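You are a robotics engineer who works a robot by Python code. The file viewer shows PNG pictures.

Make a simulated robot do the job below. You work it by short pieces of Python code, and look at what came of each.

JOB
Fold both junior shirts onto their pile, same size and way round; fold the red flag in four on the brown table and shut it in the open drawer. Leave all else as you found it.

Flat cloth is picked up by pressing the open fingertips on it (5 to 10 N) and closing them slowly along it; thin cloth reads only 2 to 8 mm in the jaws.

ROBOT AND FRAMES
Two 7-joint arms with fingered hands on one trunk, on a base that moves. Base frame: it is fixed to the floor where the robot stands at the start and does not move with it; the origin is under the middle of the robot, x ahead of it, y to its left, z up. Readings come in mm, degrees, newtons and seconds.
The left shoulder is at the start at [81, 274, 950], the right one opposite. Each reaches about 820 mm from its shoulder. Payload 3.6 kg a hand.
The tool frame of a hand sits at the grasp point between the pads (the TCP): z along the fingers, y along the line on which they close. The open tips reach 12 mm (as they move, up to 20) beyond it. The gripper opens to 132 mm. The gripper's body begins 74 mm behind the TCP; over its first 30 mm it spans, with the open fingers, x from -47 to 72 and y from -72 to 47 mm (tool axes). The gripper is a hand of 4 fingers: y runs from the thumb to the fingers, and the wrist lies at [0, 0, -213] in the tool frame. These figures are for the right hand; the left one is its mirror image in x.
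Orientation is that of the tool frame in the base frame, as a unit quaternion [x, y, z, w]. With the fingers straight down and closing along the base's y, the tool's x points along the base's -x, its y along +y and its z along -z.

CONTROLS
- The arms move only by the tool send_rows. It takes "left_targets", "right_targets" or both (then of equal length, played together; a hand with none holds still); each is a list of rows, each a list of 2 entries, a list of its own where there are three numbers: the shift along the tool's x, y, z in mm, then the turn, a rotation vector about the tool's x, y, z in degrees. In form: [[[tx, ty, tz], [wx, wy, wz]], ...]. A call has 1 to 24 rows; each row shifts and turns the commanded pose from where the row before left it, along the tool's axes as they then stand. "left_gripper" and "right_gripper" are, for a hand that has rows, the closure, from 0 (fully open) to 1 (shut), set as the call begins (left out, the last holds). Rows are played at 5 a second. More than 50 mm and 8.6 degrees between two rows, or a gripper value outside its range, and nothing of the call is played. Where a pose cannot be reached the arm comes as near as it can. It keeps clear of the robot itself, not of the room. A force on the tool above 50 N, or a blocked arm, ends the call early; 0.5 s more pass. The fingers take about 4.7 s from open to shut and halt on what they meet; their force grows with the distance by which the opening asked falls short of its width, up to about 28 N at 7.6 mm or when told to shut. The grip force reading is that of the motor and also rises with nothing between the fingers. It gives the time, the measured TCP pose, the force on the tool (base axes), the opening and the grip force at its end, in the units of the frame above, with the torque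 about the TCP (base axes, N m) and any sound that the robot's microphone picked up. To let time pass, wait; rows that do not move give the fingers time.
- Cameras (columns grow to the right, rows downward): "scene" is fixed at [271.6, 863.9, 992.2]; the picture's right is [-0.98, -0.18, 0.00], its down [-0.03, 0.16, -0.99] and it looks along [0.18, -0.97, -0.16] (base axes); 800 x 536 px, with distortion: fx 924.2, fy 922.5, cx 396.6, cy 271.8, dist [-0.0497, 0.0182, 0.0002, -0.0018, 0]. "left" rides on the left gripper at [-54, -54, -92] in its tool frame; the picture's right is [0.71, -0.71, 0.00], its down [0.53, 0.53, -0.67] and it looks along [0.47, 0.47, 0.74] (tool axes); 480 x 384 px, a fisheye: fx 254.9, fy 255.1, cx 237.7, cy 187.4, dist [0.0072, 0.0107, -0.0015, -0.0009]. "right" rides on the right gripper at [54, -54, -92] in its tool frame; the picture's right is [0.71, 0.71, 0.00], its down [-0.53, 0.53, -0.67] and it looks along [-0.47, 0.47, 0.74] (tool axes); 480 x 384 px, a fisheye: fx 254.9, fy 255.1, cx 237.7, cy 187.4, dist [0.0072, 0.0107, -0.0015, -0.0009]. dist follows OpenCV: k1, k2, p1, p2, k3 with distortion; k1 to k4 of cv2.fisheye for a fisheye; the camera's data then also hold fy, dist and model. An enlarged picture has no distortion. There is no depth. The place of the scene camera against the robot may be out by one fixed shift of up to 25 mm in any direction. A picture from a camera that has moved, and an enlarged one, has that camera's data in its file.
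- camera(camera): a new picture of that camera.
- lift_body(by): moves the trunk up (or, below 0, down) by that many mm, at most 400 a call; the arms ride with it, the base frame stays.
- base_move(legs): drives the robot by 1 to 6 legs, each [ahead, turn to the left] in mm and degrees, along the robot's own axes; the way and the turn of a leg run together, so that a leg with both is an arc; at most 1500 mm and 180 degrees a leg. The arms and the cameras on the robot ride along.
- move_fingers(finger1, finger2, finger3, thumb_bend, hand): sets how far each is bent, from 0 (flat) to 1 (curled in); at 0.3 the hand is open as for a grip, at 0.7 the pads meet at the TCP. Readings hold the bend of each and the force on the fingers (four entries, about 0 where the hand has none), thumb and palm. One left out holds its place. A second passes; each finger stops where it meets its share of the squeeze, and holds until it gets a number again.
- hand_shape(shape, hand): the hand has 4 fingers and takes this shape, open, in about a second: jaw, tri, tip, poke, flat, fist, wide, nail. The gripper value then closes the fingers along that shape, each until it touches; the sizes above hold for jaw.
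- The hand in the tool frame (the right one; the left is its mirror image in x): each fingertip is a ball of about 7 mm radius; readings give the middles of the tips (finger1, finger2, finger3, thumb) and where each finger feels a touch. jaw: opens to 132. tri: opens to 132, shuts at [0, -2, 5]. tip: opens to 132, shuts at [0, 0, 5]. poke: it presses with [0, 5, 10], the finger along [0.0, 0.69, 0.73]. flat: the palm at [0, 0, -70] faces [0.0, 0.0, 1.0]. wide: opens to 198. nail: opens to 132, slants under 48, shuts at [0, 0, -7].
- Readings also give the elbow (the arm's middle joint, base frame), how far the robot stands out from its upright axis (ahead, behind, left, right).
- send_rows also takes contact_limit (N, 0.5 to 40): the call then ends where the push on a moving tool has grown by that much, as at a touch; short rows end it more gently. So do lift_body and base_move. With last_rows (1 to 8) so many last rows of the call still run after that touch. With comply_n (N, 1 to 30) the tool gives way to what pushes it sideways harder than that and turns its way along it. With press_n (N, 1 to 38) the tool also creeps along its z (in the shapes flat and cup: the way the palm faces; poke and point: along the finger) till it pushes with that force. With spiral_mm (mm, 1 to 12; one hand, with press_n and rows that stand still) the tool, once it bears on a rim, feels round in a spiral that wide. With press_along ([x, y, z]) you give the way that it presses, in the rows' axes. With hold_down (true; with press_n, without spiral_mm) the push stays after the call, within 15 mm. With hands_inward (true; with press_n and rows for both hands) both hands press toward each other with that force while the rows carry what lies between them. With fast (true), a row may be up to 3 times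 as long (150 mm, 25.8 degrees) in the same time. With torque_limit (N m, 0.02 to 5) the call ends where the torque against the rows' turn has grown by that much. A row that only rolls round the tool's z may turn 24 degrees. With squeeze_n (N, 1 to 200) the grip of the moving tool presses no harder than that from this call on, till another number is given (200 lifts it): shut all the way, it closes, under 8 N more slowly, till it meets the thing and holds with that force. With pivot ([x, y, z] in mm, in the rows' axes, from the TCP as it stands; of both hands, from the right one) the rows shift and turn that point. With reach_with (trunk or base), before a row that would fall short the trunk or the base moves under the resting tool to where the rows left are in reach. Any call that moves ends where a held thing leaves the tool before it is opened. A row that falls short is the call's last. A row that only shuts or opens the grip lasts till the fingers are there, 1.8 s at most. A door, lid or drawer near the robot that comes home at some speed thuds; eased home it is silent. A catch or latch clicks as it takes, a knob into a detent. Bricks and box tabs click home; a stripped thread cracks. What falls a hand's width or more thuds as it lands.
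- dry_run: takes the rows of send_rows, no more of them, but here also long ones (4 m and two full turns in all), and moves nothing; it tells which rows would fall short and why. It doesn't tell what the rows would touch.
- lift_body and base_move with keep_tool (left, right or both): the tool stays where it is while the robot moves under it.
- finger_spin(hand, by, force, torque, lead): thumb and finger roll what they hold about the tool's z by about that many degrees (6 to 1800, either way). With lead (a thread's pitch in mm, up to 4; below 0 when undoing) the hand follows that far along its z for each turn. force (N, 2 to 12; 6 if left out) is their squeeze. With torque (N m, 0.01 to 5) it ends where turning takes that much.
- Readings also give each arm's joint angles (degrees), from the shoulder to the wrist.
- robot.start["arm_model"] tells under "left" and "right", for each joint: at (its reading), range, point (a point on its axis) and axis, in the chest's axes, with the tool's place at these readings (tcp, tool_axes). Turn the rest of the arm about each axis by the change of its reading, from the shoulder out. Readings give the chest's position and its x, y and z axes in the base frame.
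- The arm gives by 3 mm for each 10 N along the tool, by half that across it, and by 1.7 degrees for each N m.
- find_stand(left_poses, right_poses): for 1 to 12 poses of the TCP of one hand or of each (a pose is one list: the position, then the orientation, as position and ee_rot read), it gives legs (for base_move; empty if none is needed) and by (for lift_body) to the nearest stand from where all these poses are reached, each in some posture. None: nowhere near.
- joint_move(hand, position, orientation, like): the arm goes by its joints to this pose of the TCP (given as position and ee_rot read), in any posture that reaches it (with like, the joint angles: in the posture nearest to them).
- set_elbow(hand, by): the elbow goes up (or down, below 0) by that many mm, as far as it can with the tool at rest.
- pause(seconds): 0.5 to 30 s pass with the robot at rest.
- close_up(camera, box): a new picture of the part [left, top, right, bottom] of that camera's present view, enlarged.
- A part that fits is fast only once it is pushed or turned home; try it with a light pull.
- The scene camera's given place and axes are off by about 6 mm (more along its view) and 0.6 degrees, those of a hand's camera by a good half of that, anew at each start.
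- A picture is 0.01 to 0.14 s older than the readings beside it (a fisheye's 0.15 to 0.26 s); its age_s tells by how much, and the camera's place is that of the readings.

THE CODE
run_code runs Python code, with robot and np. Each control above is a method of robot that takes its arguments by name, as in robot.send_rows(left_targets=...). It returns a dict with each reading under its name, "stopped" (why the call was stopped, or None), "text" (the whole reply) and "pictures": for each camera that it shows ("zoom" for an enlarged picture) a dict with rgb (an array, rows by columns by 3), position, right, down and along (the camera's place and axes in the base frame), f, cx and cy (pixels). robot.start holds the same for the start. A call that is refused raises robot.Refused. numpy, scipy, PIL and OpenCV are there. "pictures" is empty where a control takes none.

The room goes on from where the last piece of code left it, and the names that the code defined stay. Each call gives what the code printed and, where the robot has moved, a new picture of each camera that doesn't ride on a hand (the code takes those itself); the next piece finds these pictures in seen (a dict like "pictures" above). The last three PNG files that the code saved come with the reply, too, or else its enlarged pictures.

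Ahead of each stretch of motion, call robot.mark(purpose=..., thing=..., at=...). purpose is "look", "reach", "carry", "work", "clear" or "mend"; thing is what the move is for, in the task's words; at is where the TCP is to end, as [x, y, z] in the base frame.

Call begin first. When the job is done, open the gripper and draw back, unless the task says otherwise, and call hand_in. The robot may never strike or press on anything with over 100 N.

Request:
begin()

```text
The code runs in /workdir/runs/start0.
time_s: 0.0
left_position: [465.7, 104.8, 914.4]
left_ee_rot: [-0.003, 1.0, -0.004, 0.0]
left_force: [0.0, 0.0, 0.0]
left_ft_torque: [0.0, 0.0, 0.0]
left_opening: 131.9
left_finger_force: 0.1
left_shape: jaw
left_bend: [0.3, 0.3, 0.3, 0.3]
left_finger forces: [0.1, 0.1, 0.0, 0.0, 0.0, 0.1]
left_fingertips: [[-72.6, 0.6, 4.8], [-0.1, 73.0, 5.1], [72.9, -0.2, 5.4], [-0.6, -72.7, 5.3]]
left_joint angles: [117.9, 49.1, -73.7, 93.0, -66.1, 97.7, -17.8]
left_elbow: [350.9, 368.0, 1077.0]
right_position: [445.3, -365.0, 872.5]
right_ee_rot: [-0.003, 1.0, 0.0, 0.0]
right_force: [0.0, 0.0, 0.0]
right_ft_torque: [0.0, 0.0, 0.0]
right_opening: 131.9
right_finger_force: 0.1
right_shape: jaw
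right_bend: [0.3, 0.3, 0.3, 0.3]
right_finger forces: [0.0, 0.1, 0.1, 0.0, 0.0, 0.0]
right_fingertips: [[71.8, -0.4, 5.6], [0.2, 72.0, 4.6], [-73.1, 0.1, 4.6], [0.4, -73.1, 5.1]]
right_joint angles: [99.7, 88.9, -68.7, 108.1, -70.5, 98.4, 133.5]
right_elbow: [221.0, -540.9, 1035.2]
trunk travel left (down, up): [-205.0, 471.0]
robot x, y, heading: [-1.5, -2.3, -0.2]
stands out: [550.0, 250.0, 430.0, 610.0]
chest position: [39.3, 0.1, 927.9]
chest axes: [[0.9831, 0.0, -0.1833], [0.0, 1.0, 0.0], [0.1833, 0.0, 0.9831]]
at 0 s; pictures: scene
```

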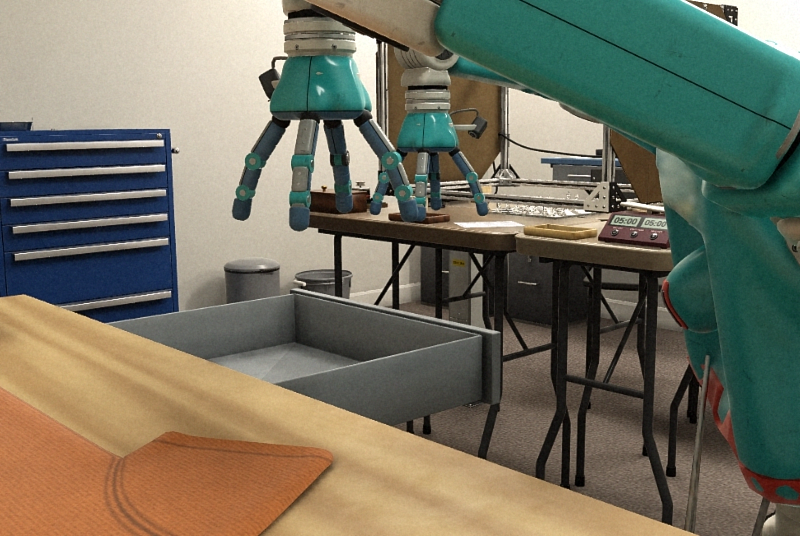

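```python
import json
from PIL import Image
print({k:(v if k!='pictures' else list(v.keys())) for k,v in robot.start.items() if k not in('text',)})
def save(p,name,scale=1):
    im=Image.fromarray(p['rgb'])
    if scale!=1: im=im.resize((int(im.width*scale),int(im.height*scale)),Image.LANCZOS)
    im.save(name)
L=robot.camera(camera='left'); R=robot.camera(camera='right')
print(L['text'])
print({k:v for k,v in L['pictures']['left'].items() if k!='rgb'})
save(L['pictures']['left'],'l.png',2); save(R['pictures']['right'],'r.png',2)
```

```text
{'stopped': None, 'time_s': 0.0, 'left_position': [465.7, 104.8, 914.4], 'left_ee_rot': [-0.003, 1.0, -0.004, 0.0], 'left_force': [0.0, 0.0, 0.0], 'left_ft_torque': [0.0, 0.0, 0.0], 'left_opening': 131.9, 'left_finger_force': 0.1, 'left_shape': 'jaw', 'left_bend': [0.3, 0.3, 0.3, 0.3], 'left_finger forces': [0.1, 0.1, 0.0, 0.0, 0.0, 0.1], 'left_fingertips': [[-72.6, 0.6, 4.8], [-0.1, 73.0, 5.1], [72.9, -0.2, 5.4], [-0.6, -72.7, 5.3]], 'left_joint angles': [117.9, 49.1, -73.7, 93.0, -66.1, 97.7, -17.8], 'left_elbow': [350.9, 368.0, 1077.0], 'right_position': [445.3, -365.0, 872.5], 'right_ee_rot': [-0.003, 1.0, 0.0, 0.0], 'right_force': [0.0, 0.0, 0.0], 'right_ft_torque': [0.0, 0.0, 0.0], 'right_opening': 131.9, 'right_finger_force': 0.1, 'right_shape': 'jaw', 'right_bend': [0.3, 0.3, 0.3, 0.3], 'right_finger forces': [0.0, 0.1, 0.1, 0.0, 0.0, 0.0], 'right_fingertips': [[71.8, -0.4, 5.6], [0.2, 72.0, 4.6], [-73.1, 0.1, 4.6], [0.4, -73.1, 5.1]], 'right_joint angles': [99.7, 88.9, -68.7, 108.1, -70.5, 98.4, 133.5], 'right_elbow': [221.0, -540.9, 1035.2], 'trunk travel left (down, up)': [-205.0, 471.0], 'robot x, y, heading': [-1.5, -2.3, -0.2], 'stands out': [550.0, 250.0, 430.0, 610.0], 'chest position': [39.3, 0.1, 927.9], 'chest axes':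 [[0.9831, 0.0, -0.1833], [0.0, 1.0, 0.0], [0.1833, 0.0, 0.9831]], 'pictures': ['scene', 'right', 'left'], 'arm_model': {'left': {'at': [117.95, 49.06, -73.67, 92.99, -66.14, 97.68, -17.78], 'range': [[-66.0, 170.0], [-23.0, 147.0], [-147.0, 147.0], [2.0, 144.0], [-164.0, 164.0], [-115.0, 115.0], [-172.0, 172.0]], 'point': [[18.8, 214.6, 1.3], [36.5, 273.9, 29.6], [106.6, 310.1, 79.8], [279.6, 367.7, 203.6], [327.3, 290.8, 237.6], [381.4, 106.5, 275.9], [391.5, 106.1, 221.8]], 'axis': [[0.0003, -0.9553, -0.2955], [-0.4696, -0.261, 0.8434], [-0.7496, -0.3868, -0.5371], [0.5818, 0.0018, -0.8134], [-0.276, 0.9411, -0.1954], [0.935, 0.31, 0.1722], [-0.1837, 0.0081, 0.9829]], 'slides': [False, False, False, False, False, False, False], 'tcp': [420.5, 104.8, 66.6], 'tool_axes': [[-0.983, -0.0049, -0.1837], [-0.0033, 1.0, -0.0089], [0.1837, -0.0081, -0.9829]]}, 'right': {'at': [99.68, 88.9, -68.75, 108.07, -70.47, 98.41, 133.45], 'range': [[-66.0, 170.0], [-23.0, 147.0], [-147.0, 147.0], [2.0, 144.0], [-164.0, 164.0], [-115.0, 115.0], [-172.0, 172.0]], 'point': [[18.8, -214.5, 1.4], [38.5, -275.6, 23.8], [67.5, -359.1, 54.8], [158.6, -541.3, 138.8], [236.7, -499.0, 177.0], [368.9, -365.0, 230.9], [379.1, -365.0, 176.9]], 'axis': [[-0.0003, -0.9553, 0.2956], [0.1692, -0.2913, -0.9415], [0.3091, -0.8915, 0.3314], [-0.4969, 0.1457, 0.8555], [0.6751, 0.6844, 0.2755], [-0.68, 0.7221, -0.1272], [0.1842, 0.0003, -0.9829]], 'slides': [False, False, False, False, False, False, False], 'tcp': [408.2, -364.9, 21.7], 'tool_axes': [[-0.9829, -0.0056, -0.1842], [-0.0056, 1.0, -0.0007], [0.1842, 0.0003, -0.9829]]}}}
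taken
{'position': array([ 520.1,   52.3, 1006.6]), 'right': array([-0.7049, -0.7092,  0.0064]), 'down': array([-0.5276,  0.5303,  0.6637]), 'along': array([-0.4741,  0.4645, -0.748 ]), 'f': 254.9, 'cx': 237.7, 'cy': 187.4, 'fy': 255.1, 'dist': array([ 0.0072,  0.0107, -0.0015, -0.0009]), 'model': 'fisheye', 'age_s': 0.18}
at 0 s; pictures: l.png, r.png
```

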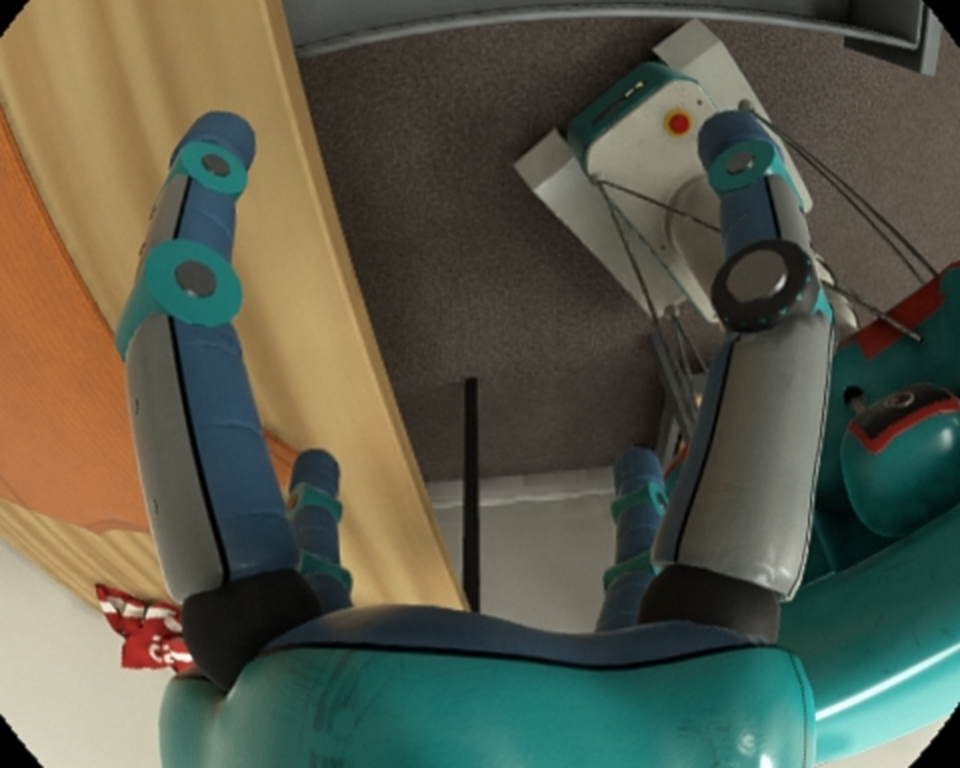

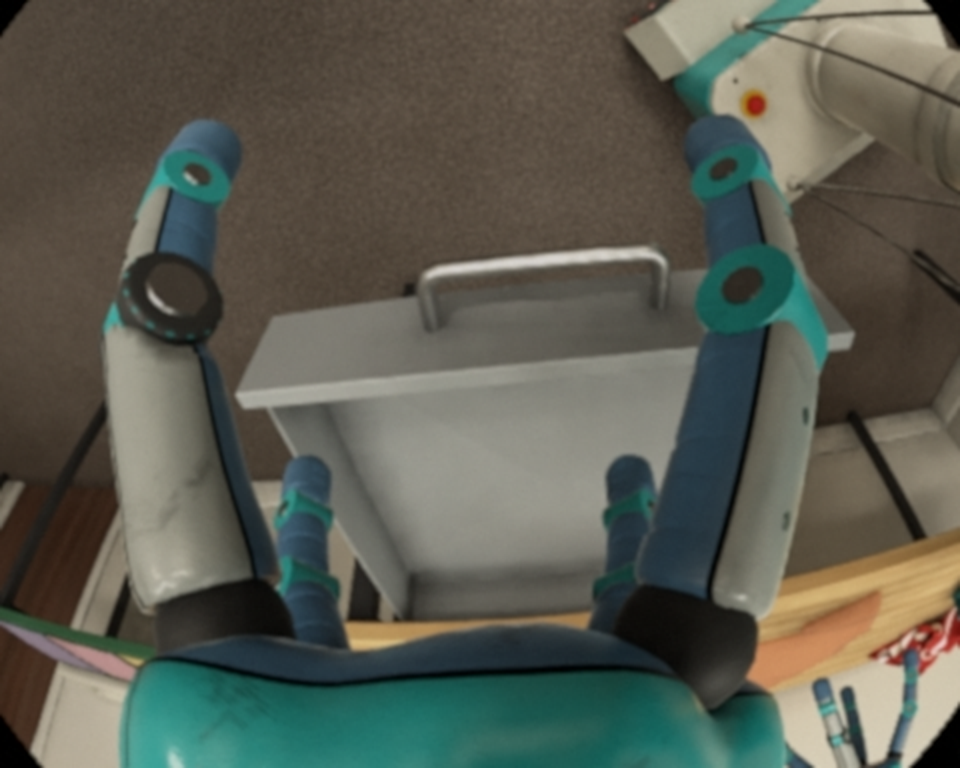

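```python
import cv2
from scipy.spatial.transform import Rotation as Rot
np.set_printoptions(precision=1,suppress=True,linewidth=160)
def camR(p):
    M=np.array([p['right'],p['down'],p['along']],float)
    u,s,vt=np.linalg.svd(M); return u@vt
def proj(p,P):
    P=np.asarray(P,float); sh=P.shape[:-1]
    c=(P.reshape(-1,3)-p['position'])@camR(p).T
    fx=p['f']; fy=p.get('fy',fx); d=p.get('dist',None)
    if p.get('model')=='fisheye':
        r=np.hypot(c[:,0],c[:,1]); th=np.arctan2(r,c[:,2])
        td=th*(1+d[0]*th**2+d[1]*th**4+d[2]*th**6+d[3]*th**8)
        td=np.where(th>1.6,10,td)
        s=td/np.maximum(r,1e-9); u=fx*c[:,0]*s+p['cx']; v=fy*c[:,1]*s+p['cy']
    else:
        z=np.where(c[:,2]>1,c[:,2],np.nan); x=c[:,0]/z; y=c[:,1]/z
        if d is not None and len(d)==5:
            r2=x*x+y*y; k=1+d[0]*r2+d[1]*r2**2+d[4]*r2**3
            x,y=x*k+2*d[2]*x*y+d[3]*(r2+2*x*x), y*k+d[2]*(r2+2*y*y)+2*d[3]*x*y
        u=fx*x+p['cx']; v=fy*y+p['cy']
    return np.stack([u,v],-1).reshape(sh+(2,))
def ray(p,u,v):
    fx=p['f']; fy=p.get('fy',fx); d=p.get('dist',None)
    x=(u-p['cx'])/fx; y=(v-p['cy'])/fy
    if p.get('model')=='fisheye':
        td=np.hypot(x,y); th=td
        for i in range(20): th=td/(1+d[0]*th**2+d[1]*th**4+d[2]*th**6+d[3]*th**8)
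        c=np.array([x/max(td,1e-9)*np.sin(th),y/max(td,1e-9)*np.sin(th),np.cos(th)])
    else:
        if d is not None and len(d)==5:
            K=np.array([[fx,0,p['cx']],[0,fy,p['cy']],[0,0,1]])
            x,y=cv2.undistortPoints(np.array([[[u,v]]],float),K,np.array(d,float))[0,0]
        c=np.array([x,y,1.]); c/=np.linalg.norm(c)
    return camR(p).T@c
def hit(p,u,v,z):
    r=ray(p,u,v); return p['position']+r*(z-p['position'][2])/r[2]
def tri(obs):
    A=np.zeros((3,3));b=np.zeros(3)
    for p,u,v in obs:
        r=ray(p,u,v); M=np.eye(3)-np.outer(r,r); A+=M; b+=M@p['position']
    X=np.linalg.solve(A,b)
    return X,[float(np.linalg.norm(np.cross(X-p['position'],ray(p,u,v)))) for p,u,v in obs]
def rect(p,look,fov=70,W=900,H=700,name=None):
    a=np.array(look,float); a/=np.linalg.norm(a)
    r=np.cross(a,[0,0,1]); r/=np.linalg.norm(r); d=np.cross(a,r)
    f=W/2/np.tan(np.radians(fov/2))
    U,V=np.meshgrid(np.arange(W),np.arange(H))
    D=a+((U-W/2)/f)[...,None]*r+((V-H/2)/f)[...,None]*d
    uv=np.nan_to_num(proj(p,p['position']+D*1000),nan=-10).astype(np.float32)
    im=cv2.remap(p['rgb'],uv[...,0],uv[...,1],cv2.INTER_CUBIC)
    q=dict(rgb=im,position=p['position'],right=r,down=d,along=a,f=f,cx=W/2,cy=H/2)
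    if name: save(q,name)
    return q
L0=L['pictures']['left'];R0=R['pictures']['right'];S0=robot.start['pictures']['scene']
print({k:v for k,v in S0.items() if k!='rgb'})
print({k:v for k,v in R0.items() if k!='rgb'})
z1=robot.close_up(camera='left',box=[20,250,140,370]); z2=robot.close_up(camera='right',box=[0,264,120,384]); z3=robot.close_up(camera='right',box=[360,240,480,384])
for i,z in enumerate([z1,z2,z3]):
    print({k:(v if k!='rgb' else v.shape) for k,v in z['pictures']['zoom'].items()}); save(z['pictures']['zoom'],f'z{i}.png')
```

```text
{'position': array([271.6, 863.9, 992.2]), 'right': array([-1. , -0.2,  0. ]), 'down': array([-0. ,  0.2, -1. ]), 'along': array([ 0.2, -1. , -0.2]), 'f': 924.2, 'cx': 396.6, 'cy': 271.8, 'fy': 922.5, 'dist': array([-0.,  0.,  0., -0.,  0.]), 'model': 'radial', 'age_s': 0.085}
{'position': array([ 390.5, -419. ,  964.3]), 'right': array([-0.7,  0.7, -0. ]), 'down': array([0.5, 0.5, 0.7]), 'along': array([ 0.5,  0.5, -0.7]), 'f': 254.9, 'cx': 237.7, 'cy': 187.4, 'fy': 255.1, 'dist': array([ 0.,  0., -0., -0.]), 'model': 'fisheye', 'age_s': 0.209}
{'position': array([ 520.1,   52.3, 1006.6]), 'right': array([-0.7, -0.7,  0. ]), 'down': array([-0.5,  0.5,  0.7]), 'along': array([-0.5,  0.5, -0.7]), 'f': 448.9, 'cx': 664.4, 'cy': -97.9, 'age_s': 0.18, 'rgb': (480, 480, 3)}
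{'position': array([ 390.5, -419. ,  964.3]), 'right': array([-0.7,  0.7, -0. ]), 'down': array([0.5, 0.5, 0.7]), 'along': array([ 0.5,  0.5, -0.7]), 'f': 265.0, 'cx': 568.1, 'cy': -88.6, 'age_s': 0.209, 'rgb': (480, 480, 3)}
{'position': array([ 390.5, -419. ,  964.3]), 'right': array([-0.7,  0.7, -0. ]), 'down': array([0.5, 0.5, 0.7]), 'along': array([ 0.5,  0.5, -0.7]), 'f': 250.2, 'cx': -56.9, 'cy': -56.9, 'age_s': 0.209, 'rgb': (480, 480, 3)}
at 0 s; pictures: z0.png, z1.png, z2.png
```

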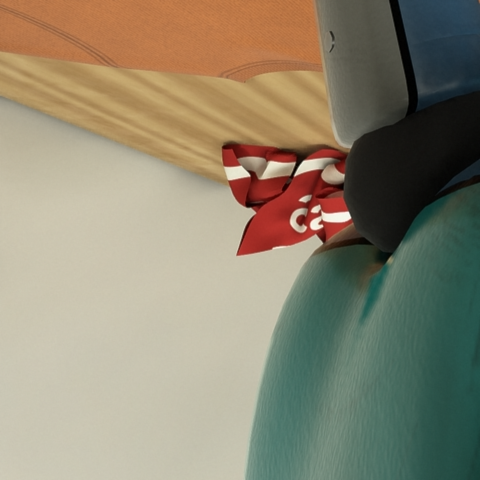

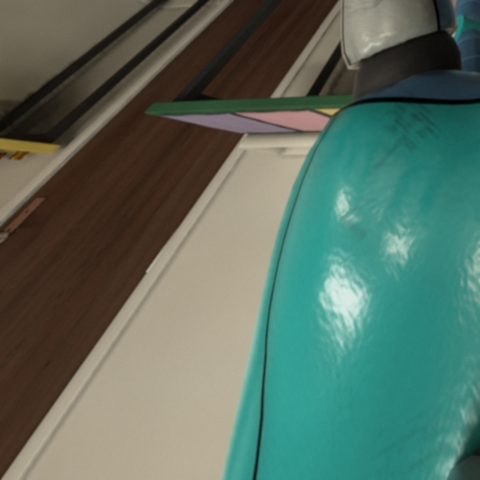

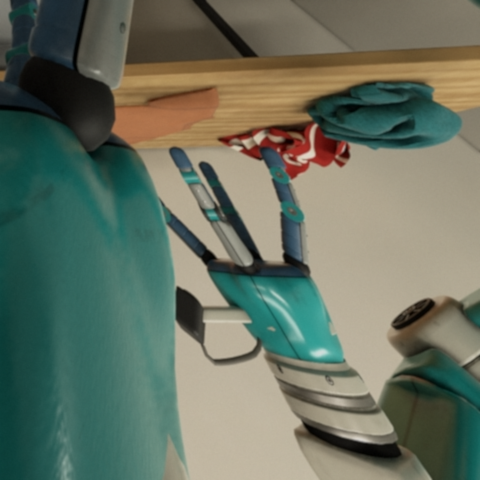

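```python
np.set_printoptions(precision=2,suppress=True,linewidth=160)
def ortho(p,z,x0,x1,y0,y1,res=2,name=None,grid=100):
    xs=np.arange(x1,x0,-res); ys=np.arange(y1,y0,-res)
    Y,X=np.meshgrid(ys,xs)
    uv=np.nan_to_num(proj(p,np.stack([X,Y,np.full(X.shape,z)],-1)),nan=-10).astype(np.float32)
    im=cv2.remap(p['rgb'],uv[...,0],uv[...,1],cv2.INTER_CUBIC)
    if grid:
        for x in range(int(np.ceil(x0/grid))*grid,int(x1),grid):
            r=int((x1-x)/res); cv2.line(im,(0,r),(8,r),(255,255,0),1); cv2.putText(im,str(x),(10,r+4),0,0.4,(255,255,0),1)
            for y in range(int(np.ceil(y0/grid))*grid,int(y1),grid):
                cv2.circle(im,(int((y1-y)/res),r),1,(255,255,0),-1)
        for y in range(int(np.ceil(y0/grid))*grid,int(y1),grid):
            c=int((y1-y)/res); cv2.putText(im,str(y),(c-12,12),0,0.35,(255,255,0),1)
    if name: Image.fromarray(im).save(name)
    return im
# orange sleeve corner in scene and in the right camera
print(tri([(S0,333,454),(R0,880/2,591/2)]))
save(S0,'s.png',1.5)
rect(R0,[0.3,1,-0.3],100,name='a.png'); rect(R0,[1,-0.5,-0.3],100,name='b.png')
```

```text
(array([398.97, 346.4 , 791.19]), [7.502482568485843, 7.502482568485892])
at 0 s; pictures: s.png, a.png, b.png
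```

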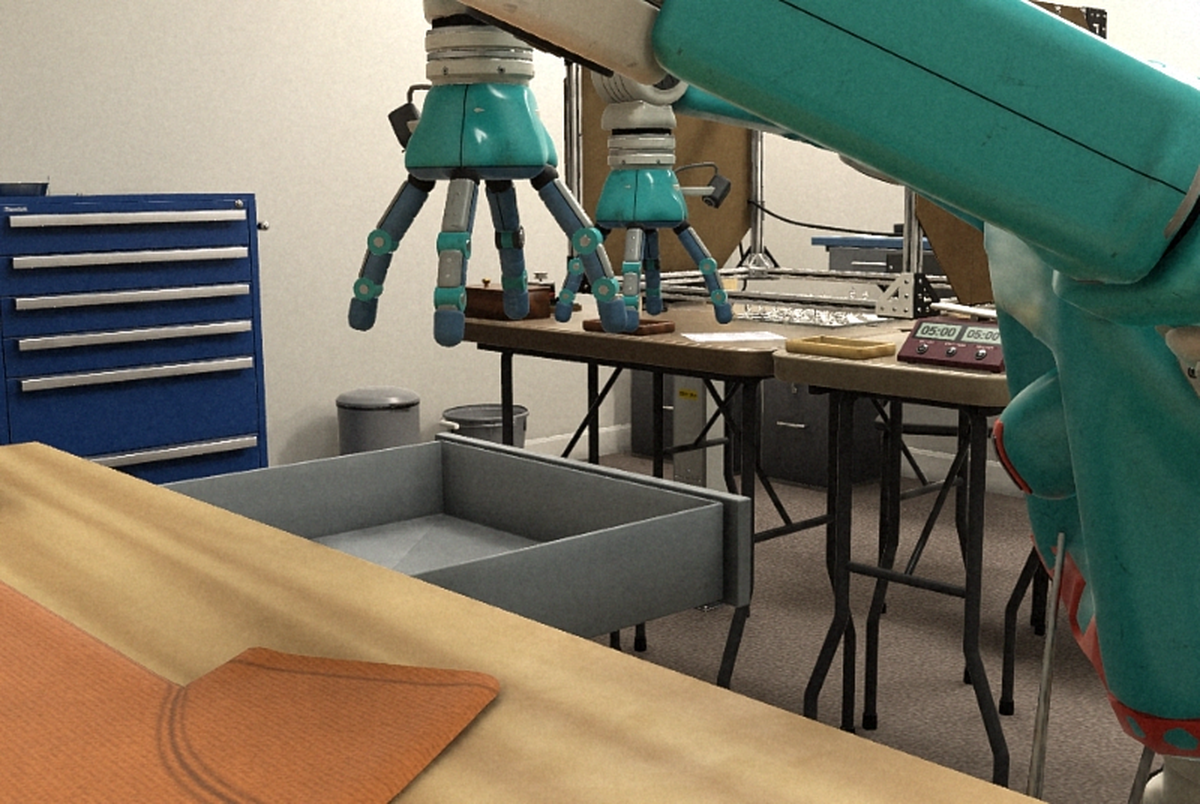

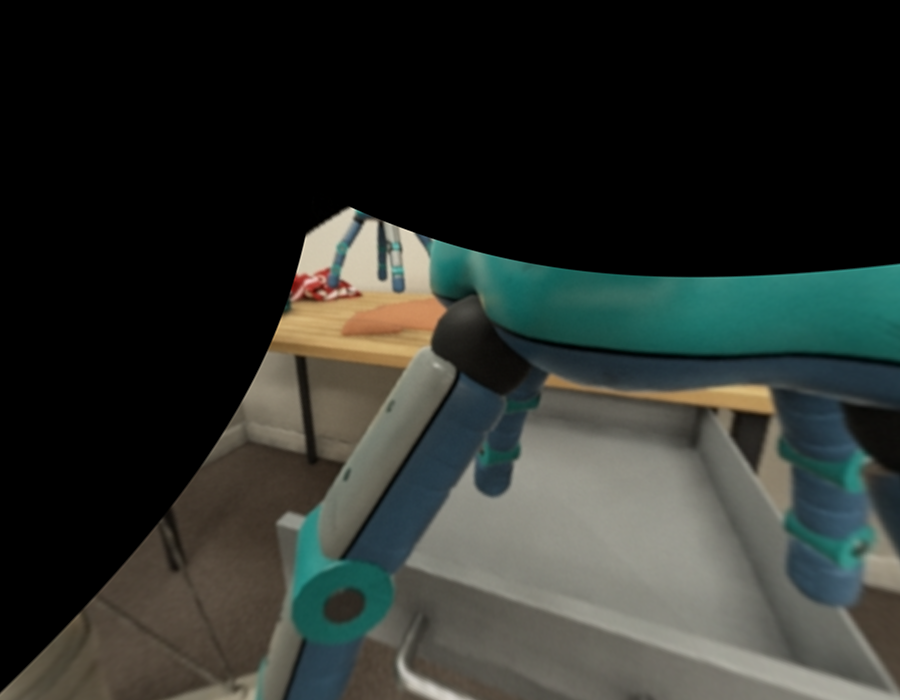

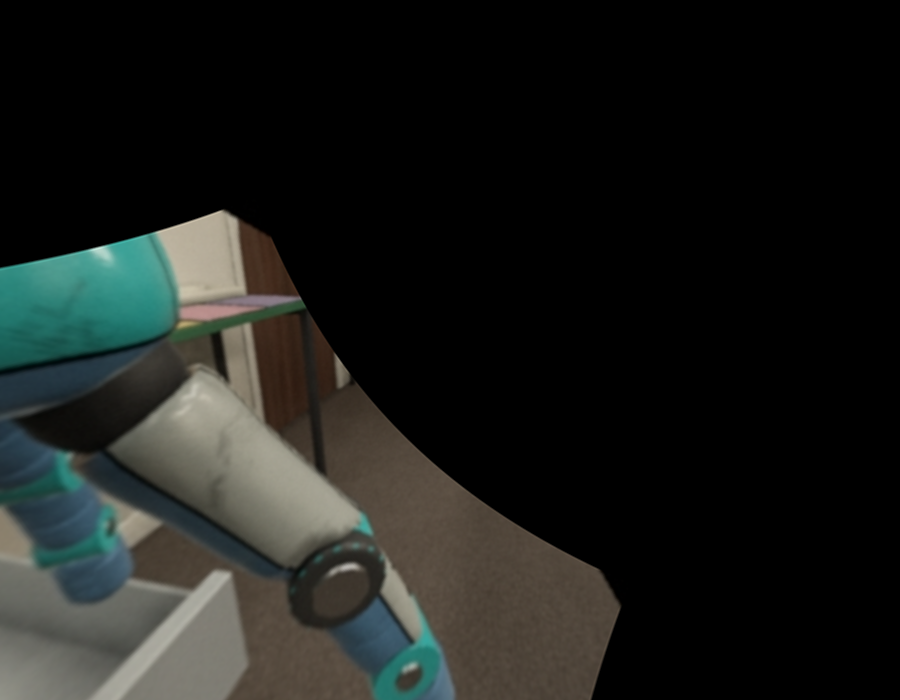

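```python
ims=[ortho(p,785,-500,1500,-900,1500,res=3,grid=200) for p in (S0,L0,R0)]
for i,im in enumerate(ims): Image.fromarray(im).save(f'o{i}.png')
```

```text
at 0 s; pictures: o0.png, o1.png, o2.png
```

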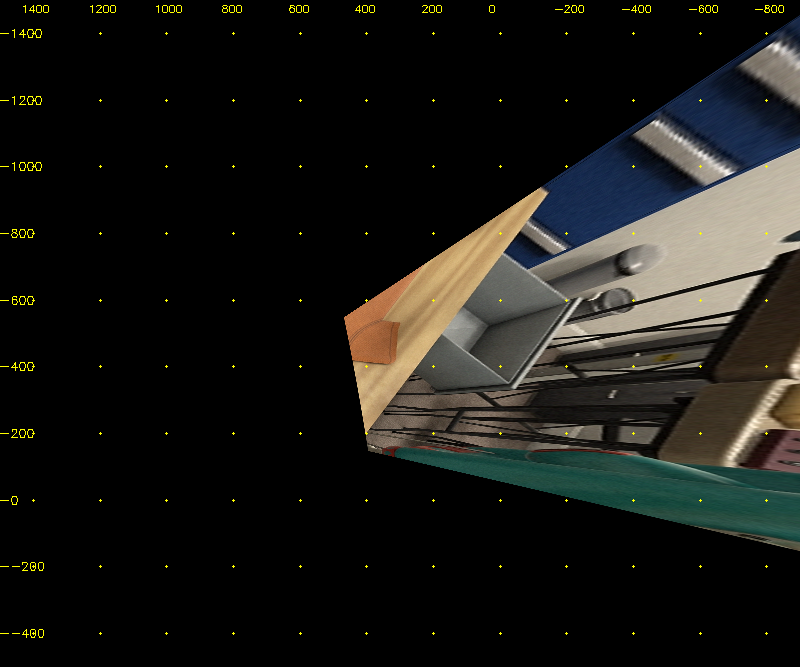

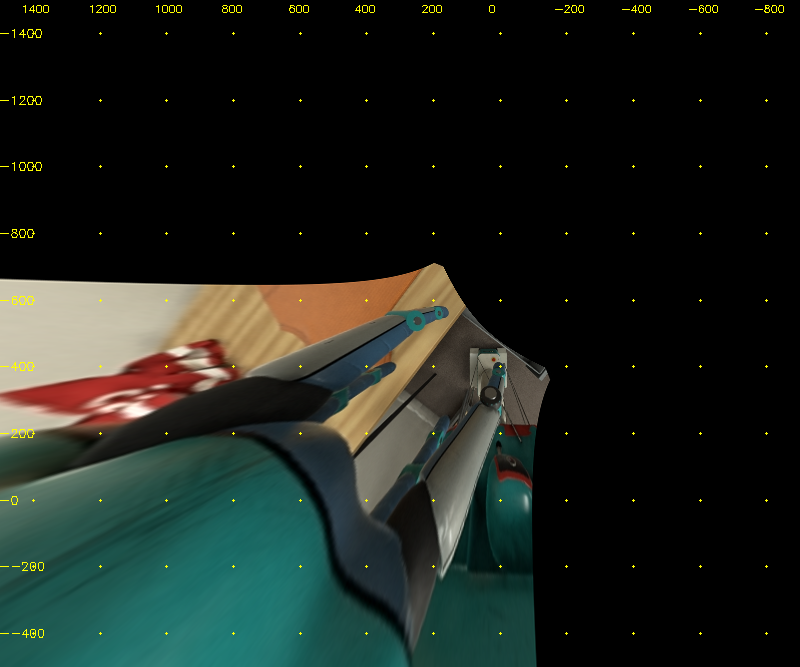

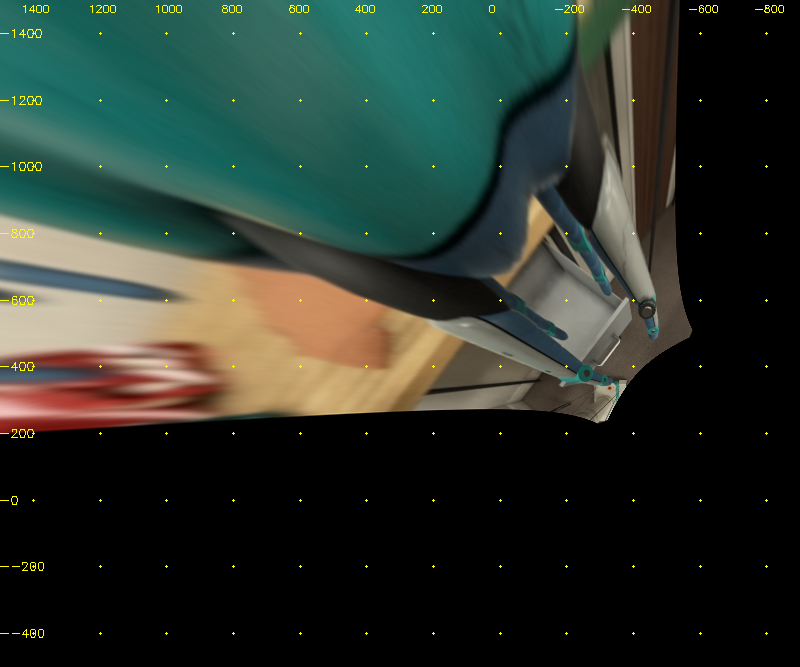

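```python
st=dict(robot.start)
def upd(r,show=True):
    for k,v in r.items():
        if k not in('pictures','text'): st[k]=v
    if show: brief(r)
    return r
def brief(r):
    s=f"t={r.get('time_s')} stop={r.get('stopped')}"
    for h in('left','right'):
        if h+'_position' in r: s+=f"\n {h}: p={r[h+'_position']} F={r.get(h+'_force')} open={r.get(h+'_opening')} ff={r.get(h+'_finger_force')} q={r.get(h+'_joint angles')}"
    print(s)
def cam(c,name=None,scale=2):
    p=robot.camera(camera=c)['pictures'][c]
    if name: save(p,name,scale)
    return p
robot.mark(purpose='look',thing='shirts, pile and flag on the tables',at=[466,105,1314])
r=upd(robot.lift_body(by=400)); print(r['text'])
L1=cam('left','l.png');R1=cam('right','r.png')
```

```text
t=5.4 stop=None
 left: p=[466.4, 104.6, 1313.8] F=[0.1, 0.1, -0.1] open=131.9 ff=0.0 q=[101.7, 40.5, -65.6, 82.1, -73.9, 103.9, -23.4]
 right: p=[446.2, -365.2, 1272.3] F=[0.0, 0.1, -0.2] open=131.9 ff=0.0 q=[79.7, 76.6, -55.3, 97.9, -77.6, 105.3, 131.2]
time_s: 5.4
left_position: [466.4, 104.6, 1313.8]
left_ee_rot: [-0.003, 1.0, -0.004, -0.002]
left_force: [0.1, 0.1, -0.1]
left_ft_torque: [-0.02, 0.03, 0.0]
left_opening: 131.9
left_finger_force: 0.0
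left_shape: jaw
left_bend: [0.3, 0.3, 0.3, 0.3]
left_finger forces: [0.1, 0.1, 0.1, 0.0, 0.1, 0.1]
left_fingertips: [[-72.6, 0.6, 4.8], [-0.1, 73.0, 5.1], [72.9, -0.2, 5.4], [-0.6, -72.7, 5.3]]
left_joint angles: [101.7, 40.5, -65.6, 82.1, -73.9, 103.9, -23.4]
left_elbow: [329.1, 348.9, 1450.0]
right_position: [446.2, -365.2, 1272.3]
right_ee_rot: [-0.004, 1.0, 0.0, -0.002]
right_force: [0.0, 0.1, -0.2]
right_ft_torque: [-0.02, -0.01, -0.01]
right_opening: 131.9
right_finger_force: 0.0
right_shape: jaw
right_bend: [0.3, 0.3, 0.3, 0.3]
right_finger forces: [0.0, 0.1, 0.0, 0.0, 0.0, 0.0]
right_fingertips: [[71.8, -0.4, 5.6], [0.2, 72.0, 4.6], [-73.1, 0.1, 4.6], [0.4, -73.1, 5.1]]
right_joint angles: [79.7, 76.6, -55.3, 97.9, -77.6, 105.3, 131.2]
right_elbow: [220.1, -527.0, 1405.1]
trunk travel left (down, up): [-605.0, 71.0]
robot x, y, heading: [-1.5, -2.3, -0.2]
stands out: [550.0, 250.0, 420.0, 590.0]
chest position: [1.6, -0.2, 1327.6]
chest axes: [[1.0, 0.0, -0.0022], [0.0, 1.0, 0.0001], [0.0022, -0.0001, 1.0]]
at 5 s; pictures: scene, l.png, r.png
```

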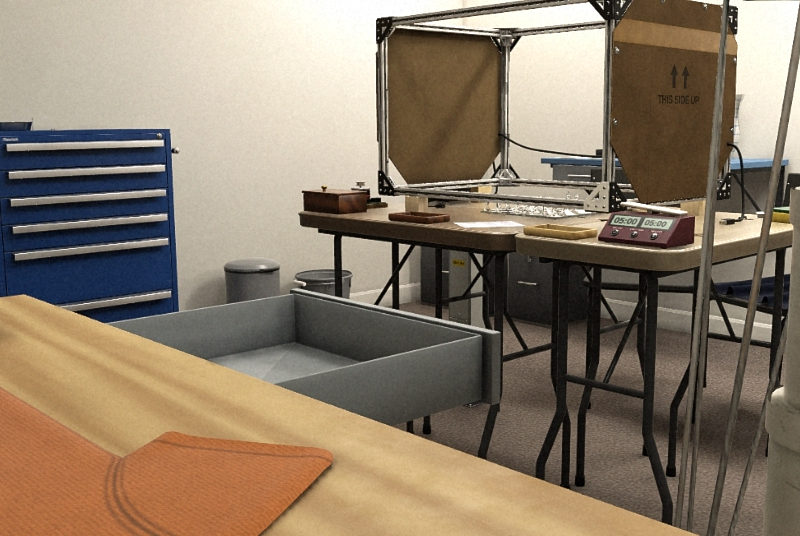

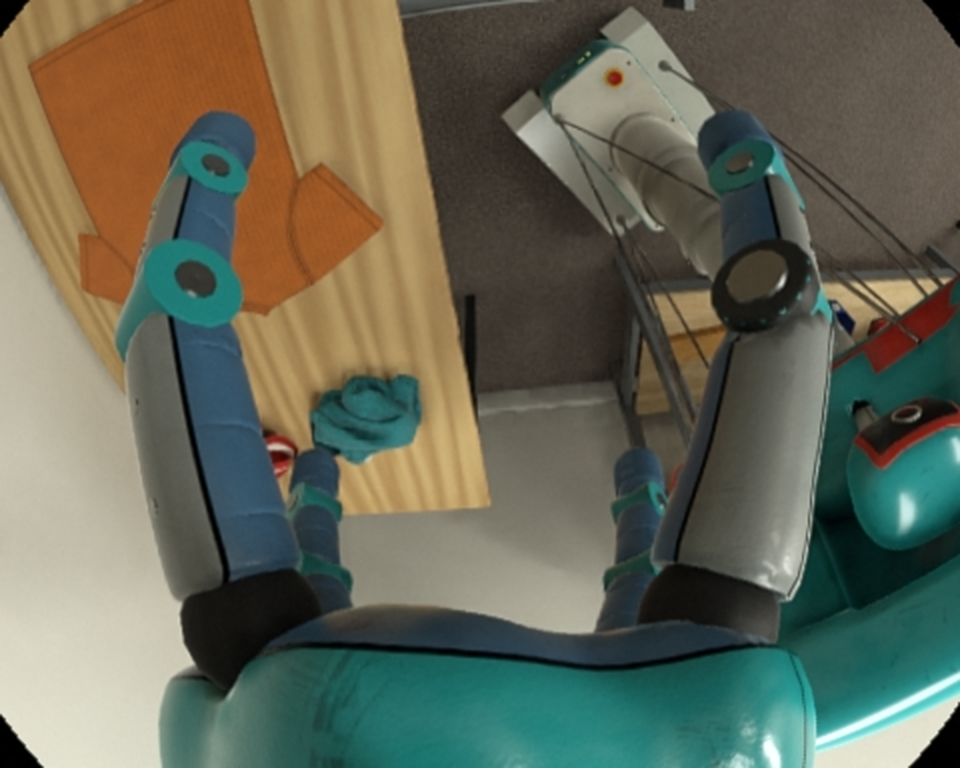

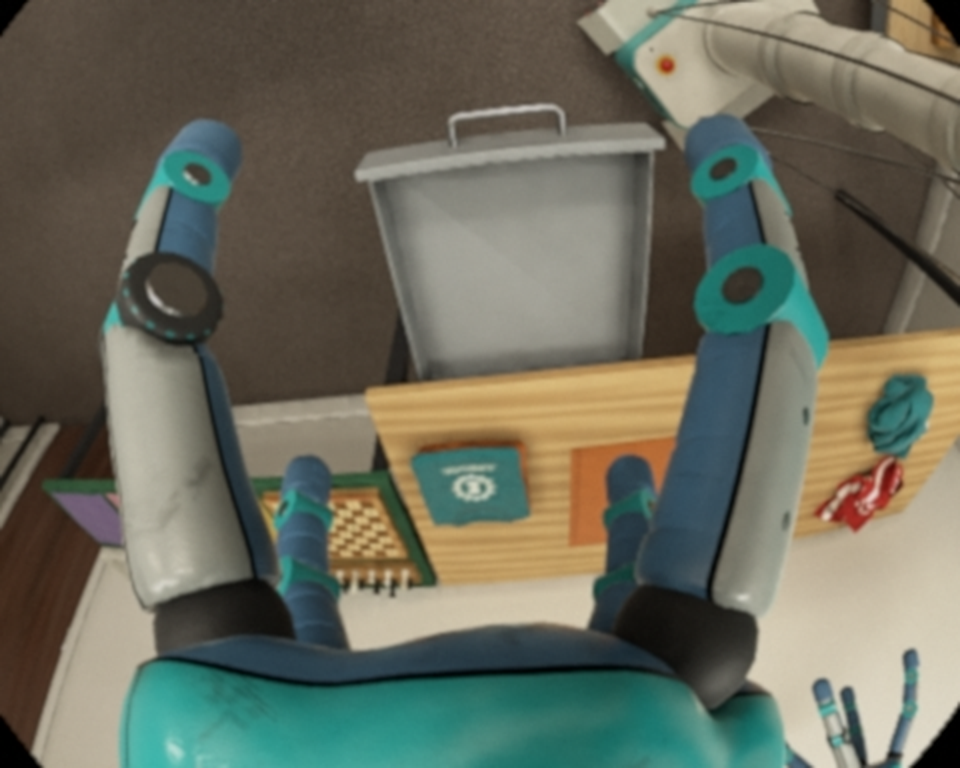

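```python
print(tri([(S0,333,454),(L1,382/2,224/2)]))
print(tri([(S0,167,432),(L1,322/2,164/2)]))
print(tri([(S0,122,458),(L1,300/2,178/2)]))
print(tri([(S0,24,295),(R1,366/2,389/2)]))
def zoom(c,box,name=None,scale=1,rot=0):
    p=robot.close_up(camera=c,box=[int(b) for b in box])['pictures']['zoom']
    if name:
        im=Image.fromarray(p['rgb'])
        if scale!=1: im=im.resize((int(im.width*scale),int(im.height*scale)),Image.LANCZOS)
        if rot: im=im.rotate(rot,expand=True)
        im.save(name)
    return p
Zp=zoom('right',[195,203,275,283],'z0.png',2,180)
Zh=zoom('right',[395,178,480,273],'z1.png',2,180)
Zt=zoom('left',[125,165,225,265],'z2.png',2,180)
```

```text
(array([406.65, 334.43, 789.67]), [2.3956250158827013, 2.395625015882812])
(array([520.34, 321.29, 791.56]), [3.897535818774128, 3.8975358187741054])
(array([532.28, 358.93, 786.39]), [4.972922879275824, 4.972922879275653])
(array([ 915.78, -143.61,  778.71]), [7.552190802821355, 7.5521908028213955])
at 5 s; pictures: z0.png, z1.png, z2.png
```

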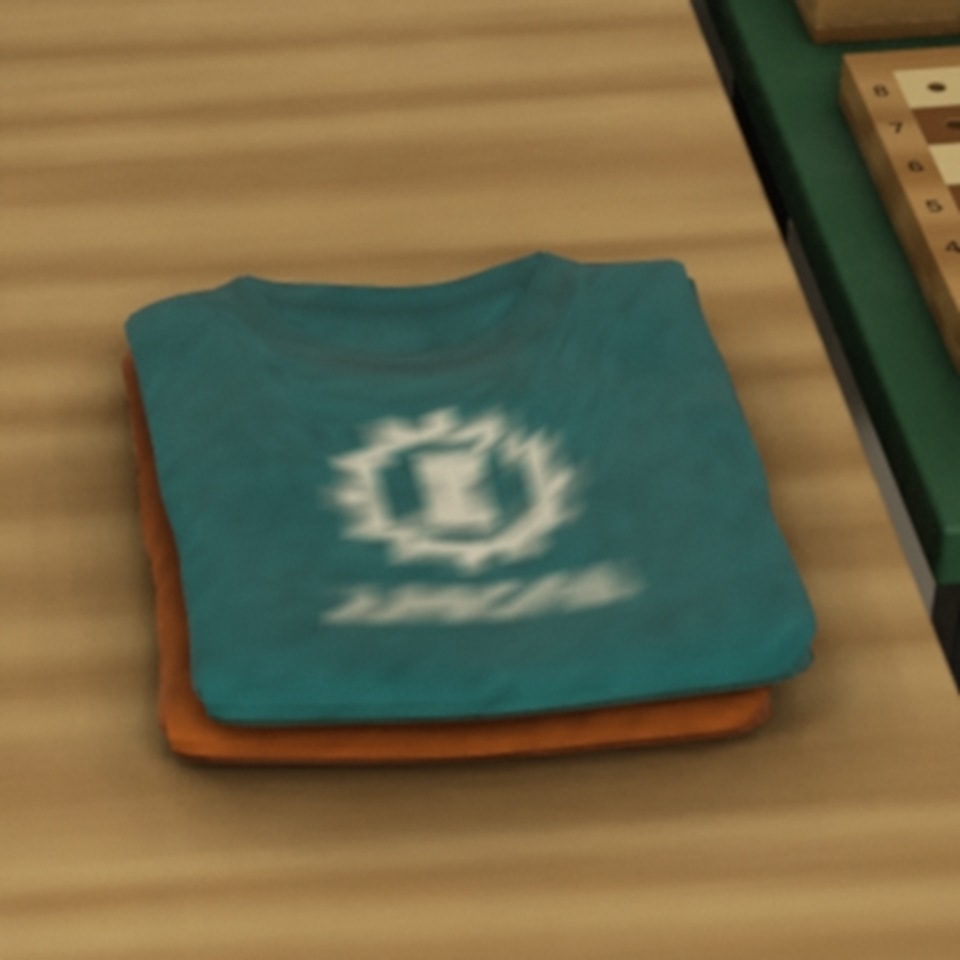

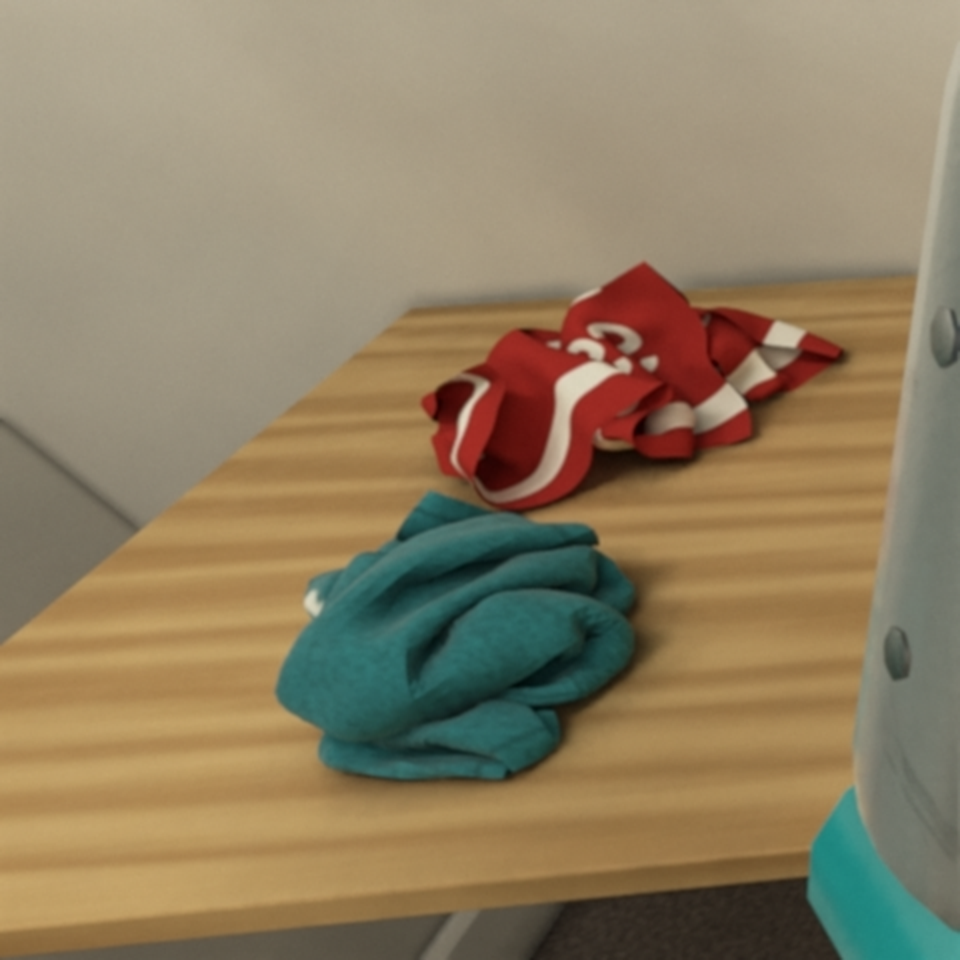

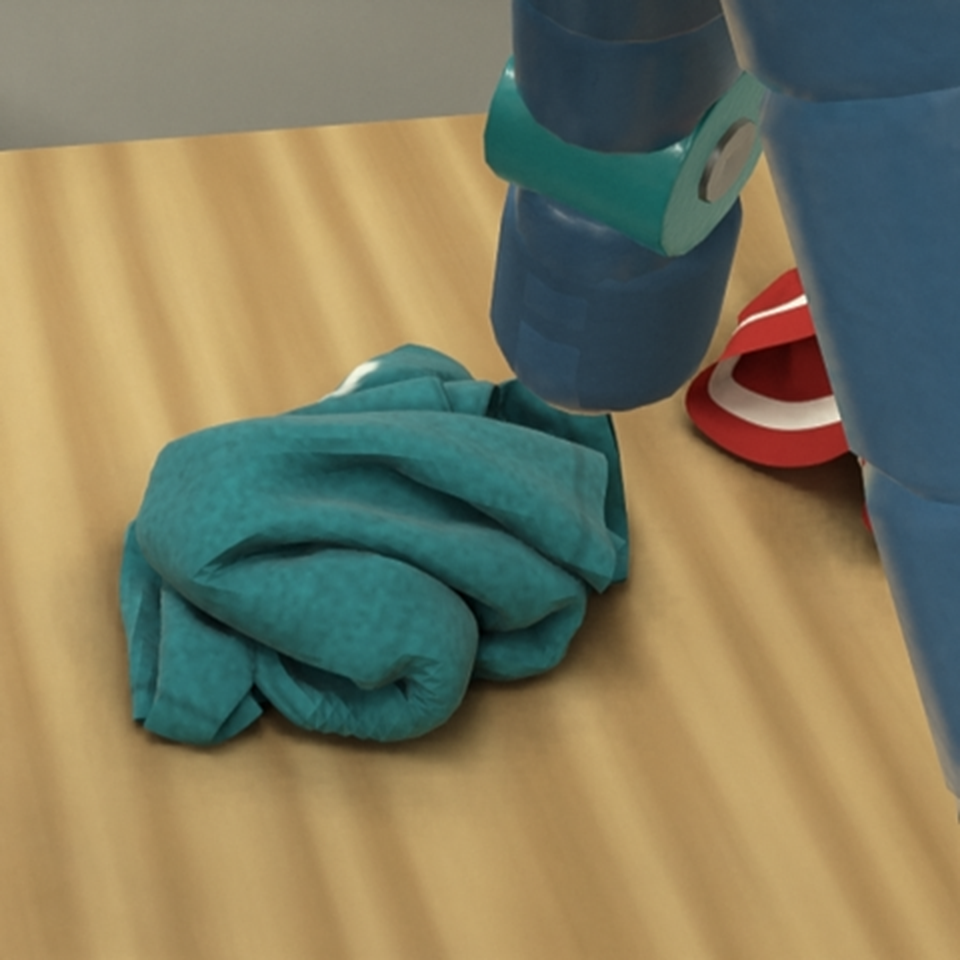

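```python
ZT=787
for nm,p,pts in [('L1',L1,[(398,4),(440,270),(490,505),(345,514),(0,180),(120,388)]),('R1',R1,[(366,389),(690,357),(955,330),(440,584),(600,576),(905,512)])]:
    for u,v in pts: print(nm,u,v,hit(p,u/2,v/2,ZT))
for u,v in [(24,295),(350,411),(690,532)]: print('S',hit(S0,u,v,ZT))
```

```text
L1 398 4 [577.   109.21 787.  ]
L1 440 270 [299.41 333.71 787.  ]
L1 490 505 [-163.7   680.24  787.  ]
L1 345 514 [ 36.74 943.72 787.  ]
L1 0 180 [967.84 678.75 787.  ]
L1 120 388 [599.41 953.29 787.  ]
R1 366 389 [ 898.88 -152.    787.  ]
R1 690 357 [490.38 158.75 787.  ]
R1 955 330 [  6.54 526.46 787.  ]
R1 440 584 [1342.04  408.63  787.  ]
R1 600 576 [1022.97  686.73  787.  ]
R1 905 512 [ 217.79 1277.3   787.  ]
S [ 911.44 -127.14  787.  ]
S [420.32 241.32 787.  ]
S [204.15 406.1  787.  ]
at 5 s; pictures: none, as the robot has not moved
```

```python
TA=52.6
TR=Rot.from_euler('z',TA,degrees=True); TO=np.array([905.,-146.,0])
def T2B(P): 
    P=np.asarray(P,float); return P@TR.as_matrix().T+TO
def B2T(P): 
    P=np.asarray(P,float); return (P-TO)@TR.as_matrix()
def orthoT(p,z,x0,x1,y0,y1,res=2,name=None,grid=100,ret=False):
    xs=np.arange(x1,x0,-res); ys=np.arange(y1,y0,-res)
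    Y,X=np.meshgrid(ys,xs)
    uv=np.nan_to_num(proj(p,T2B(np.stack([X,Y,np.full(X.shape,z)],-1))),nan=-10).astype(np.float32)
    im=cv2.remap(p['rgb'],uv[...,0],uv[...,1],cv2.INTER_CUBIC)
    if grid:
        for x in range(int(np.ceil(x0/grid))*grid,int(x1),grid):
            r=int(round((x1-x)/res)); cv2.putText(im,str(x),(2,r+4),0,0.4,(255,255,0),1)
            for y in range(int(np.ceil(y0/grid))*grid,int(y1),grid):
                c=int(round((y1-y)/res)); cv2.line(im,(c-2,r),(c+2,r),(255,255,255),1); cv2.line(im,(c,r-2),(c,r+2),(255,255,255),1)
        for y in range(int(np.ceil(y0/grid))*grid,int(y1),grid):
            c=int((y1-y)/res); cv2.putText(im,str(y),(c-12,12),0,0.35,(255,255,0),1)
    if name: Image.fromarray(im).save(name)
    return im
ZT=780
orthoT(L1,ZT,-450,800,-100,1500,1.5,'o0.png'); orthoT(R1,ZT,-450,800,-100,1500,1.5,'o1.png')
orthoT(Zp,ZT+30,50,450,-50,350,0.5,'o2.png',50)
print(B2T([0,0,0]))
```

```text
[-433.69  807.62    0.  ]
at 5 s; pictures: o0.png, o1.png, o2.png
```

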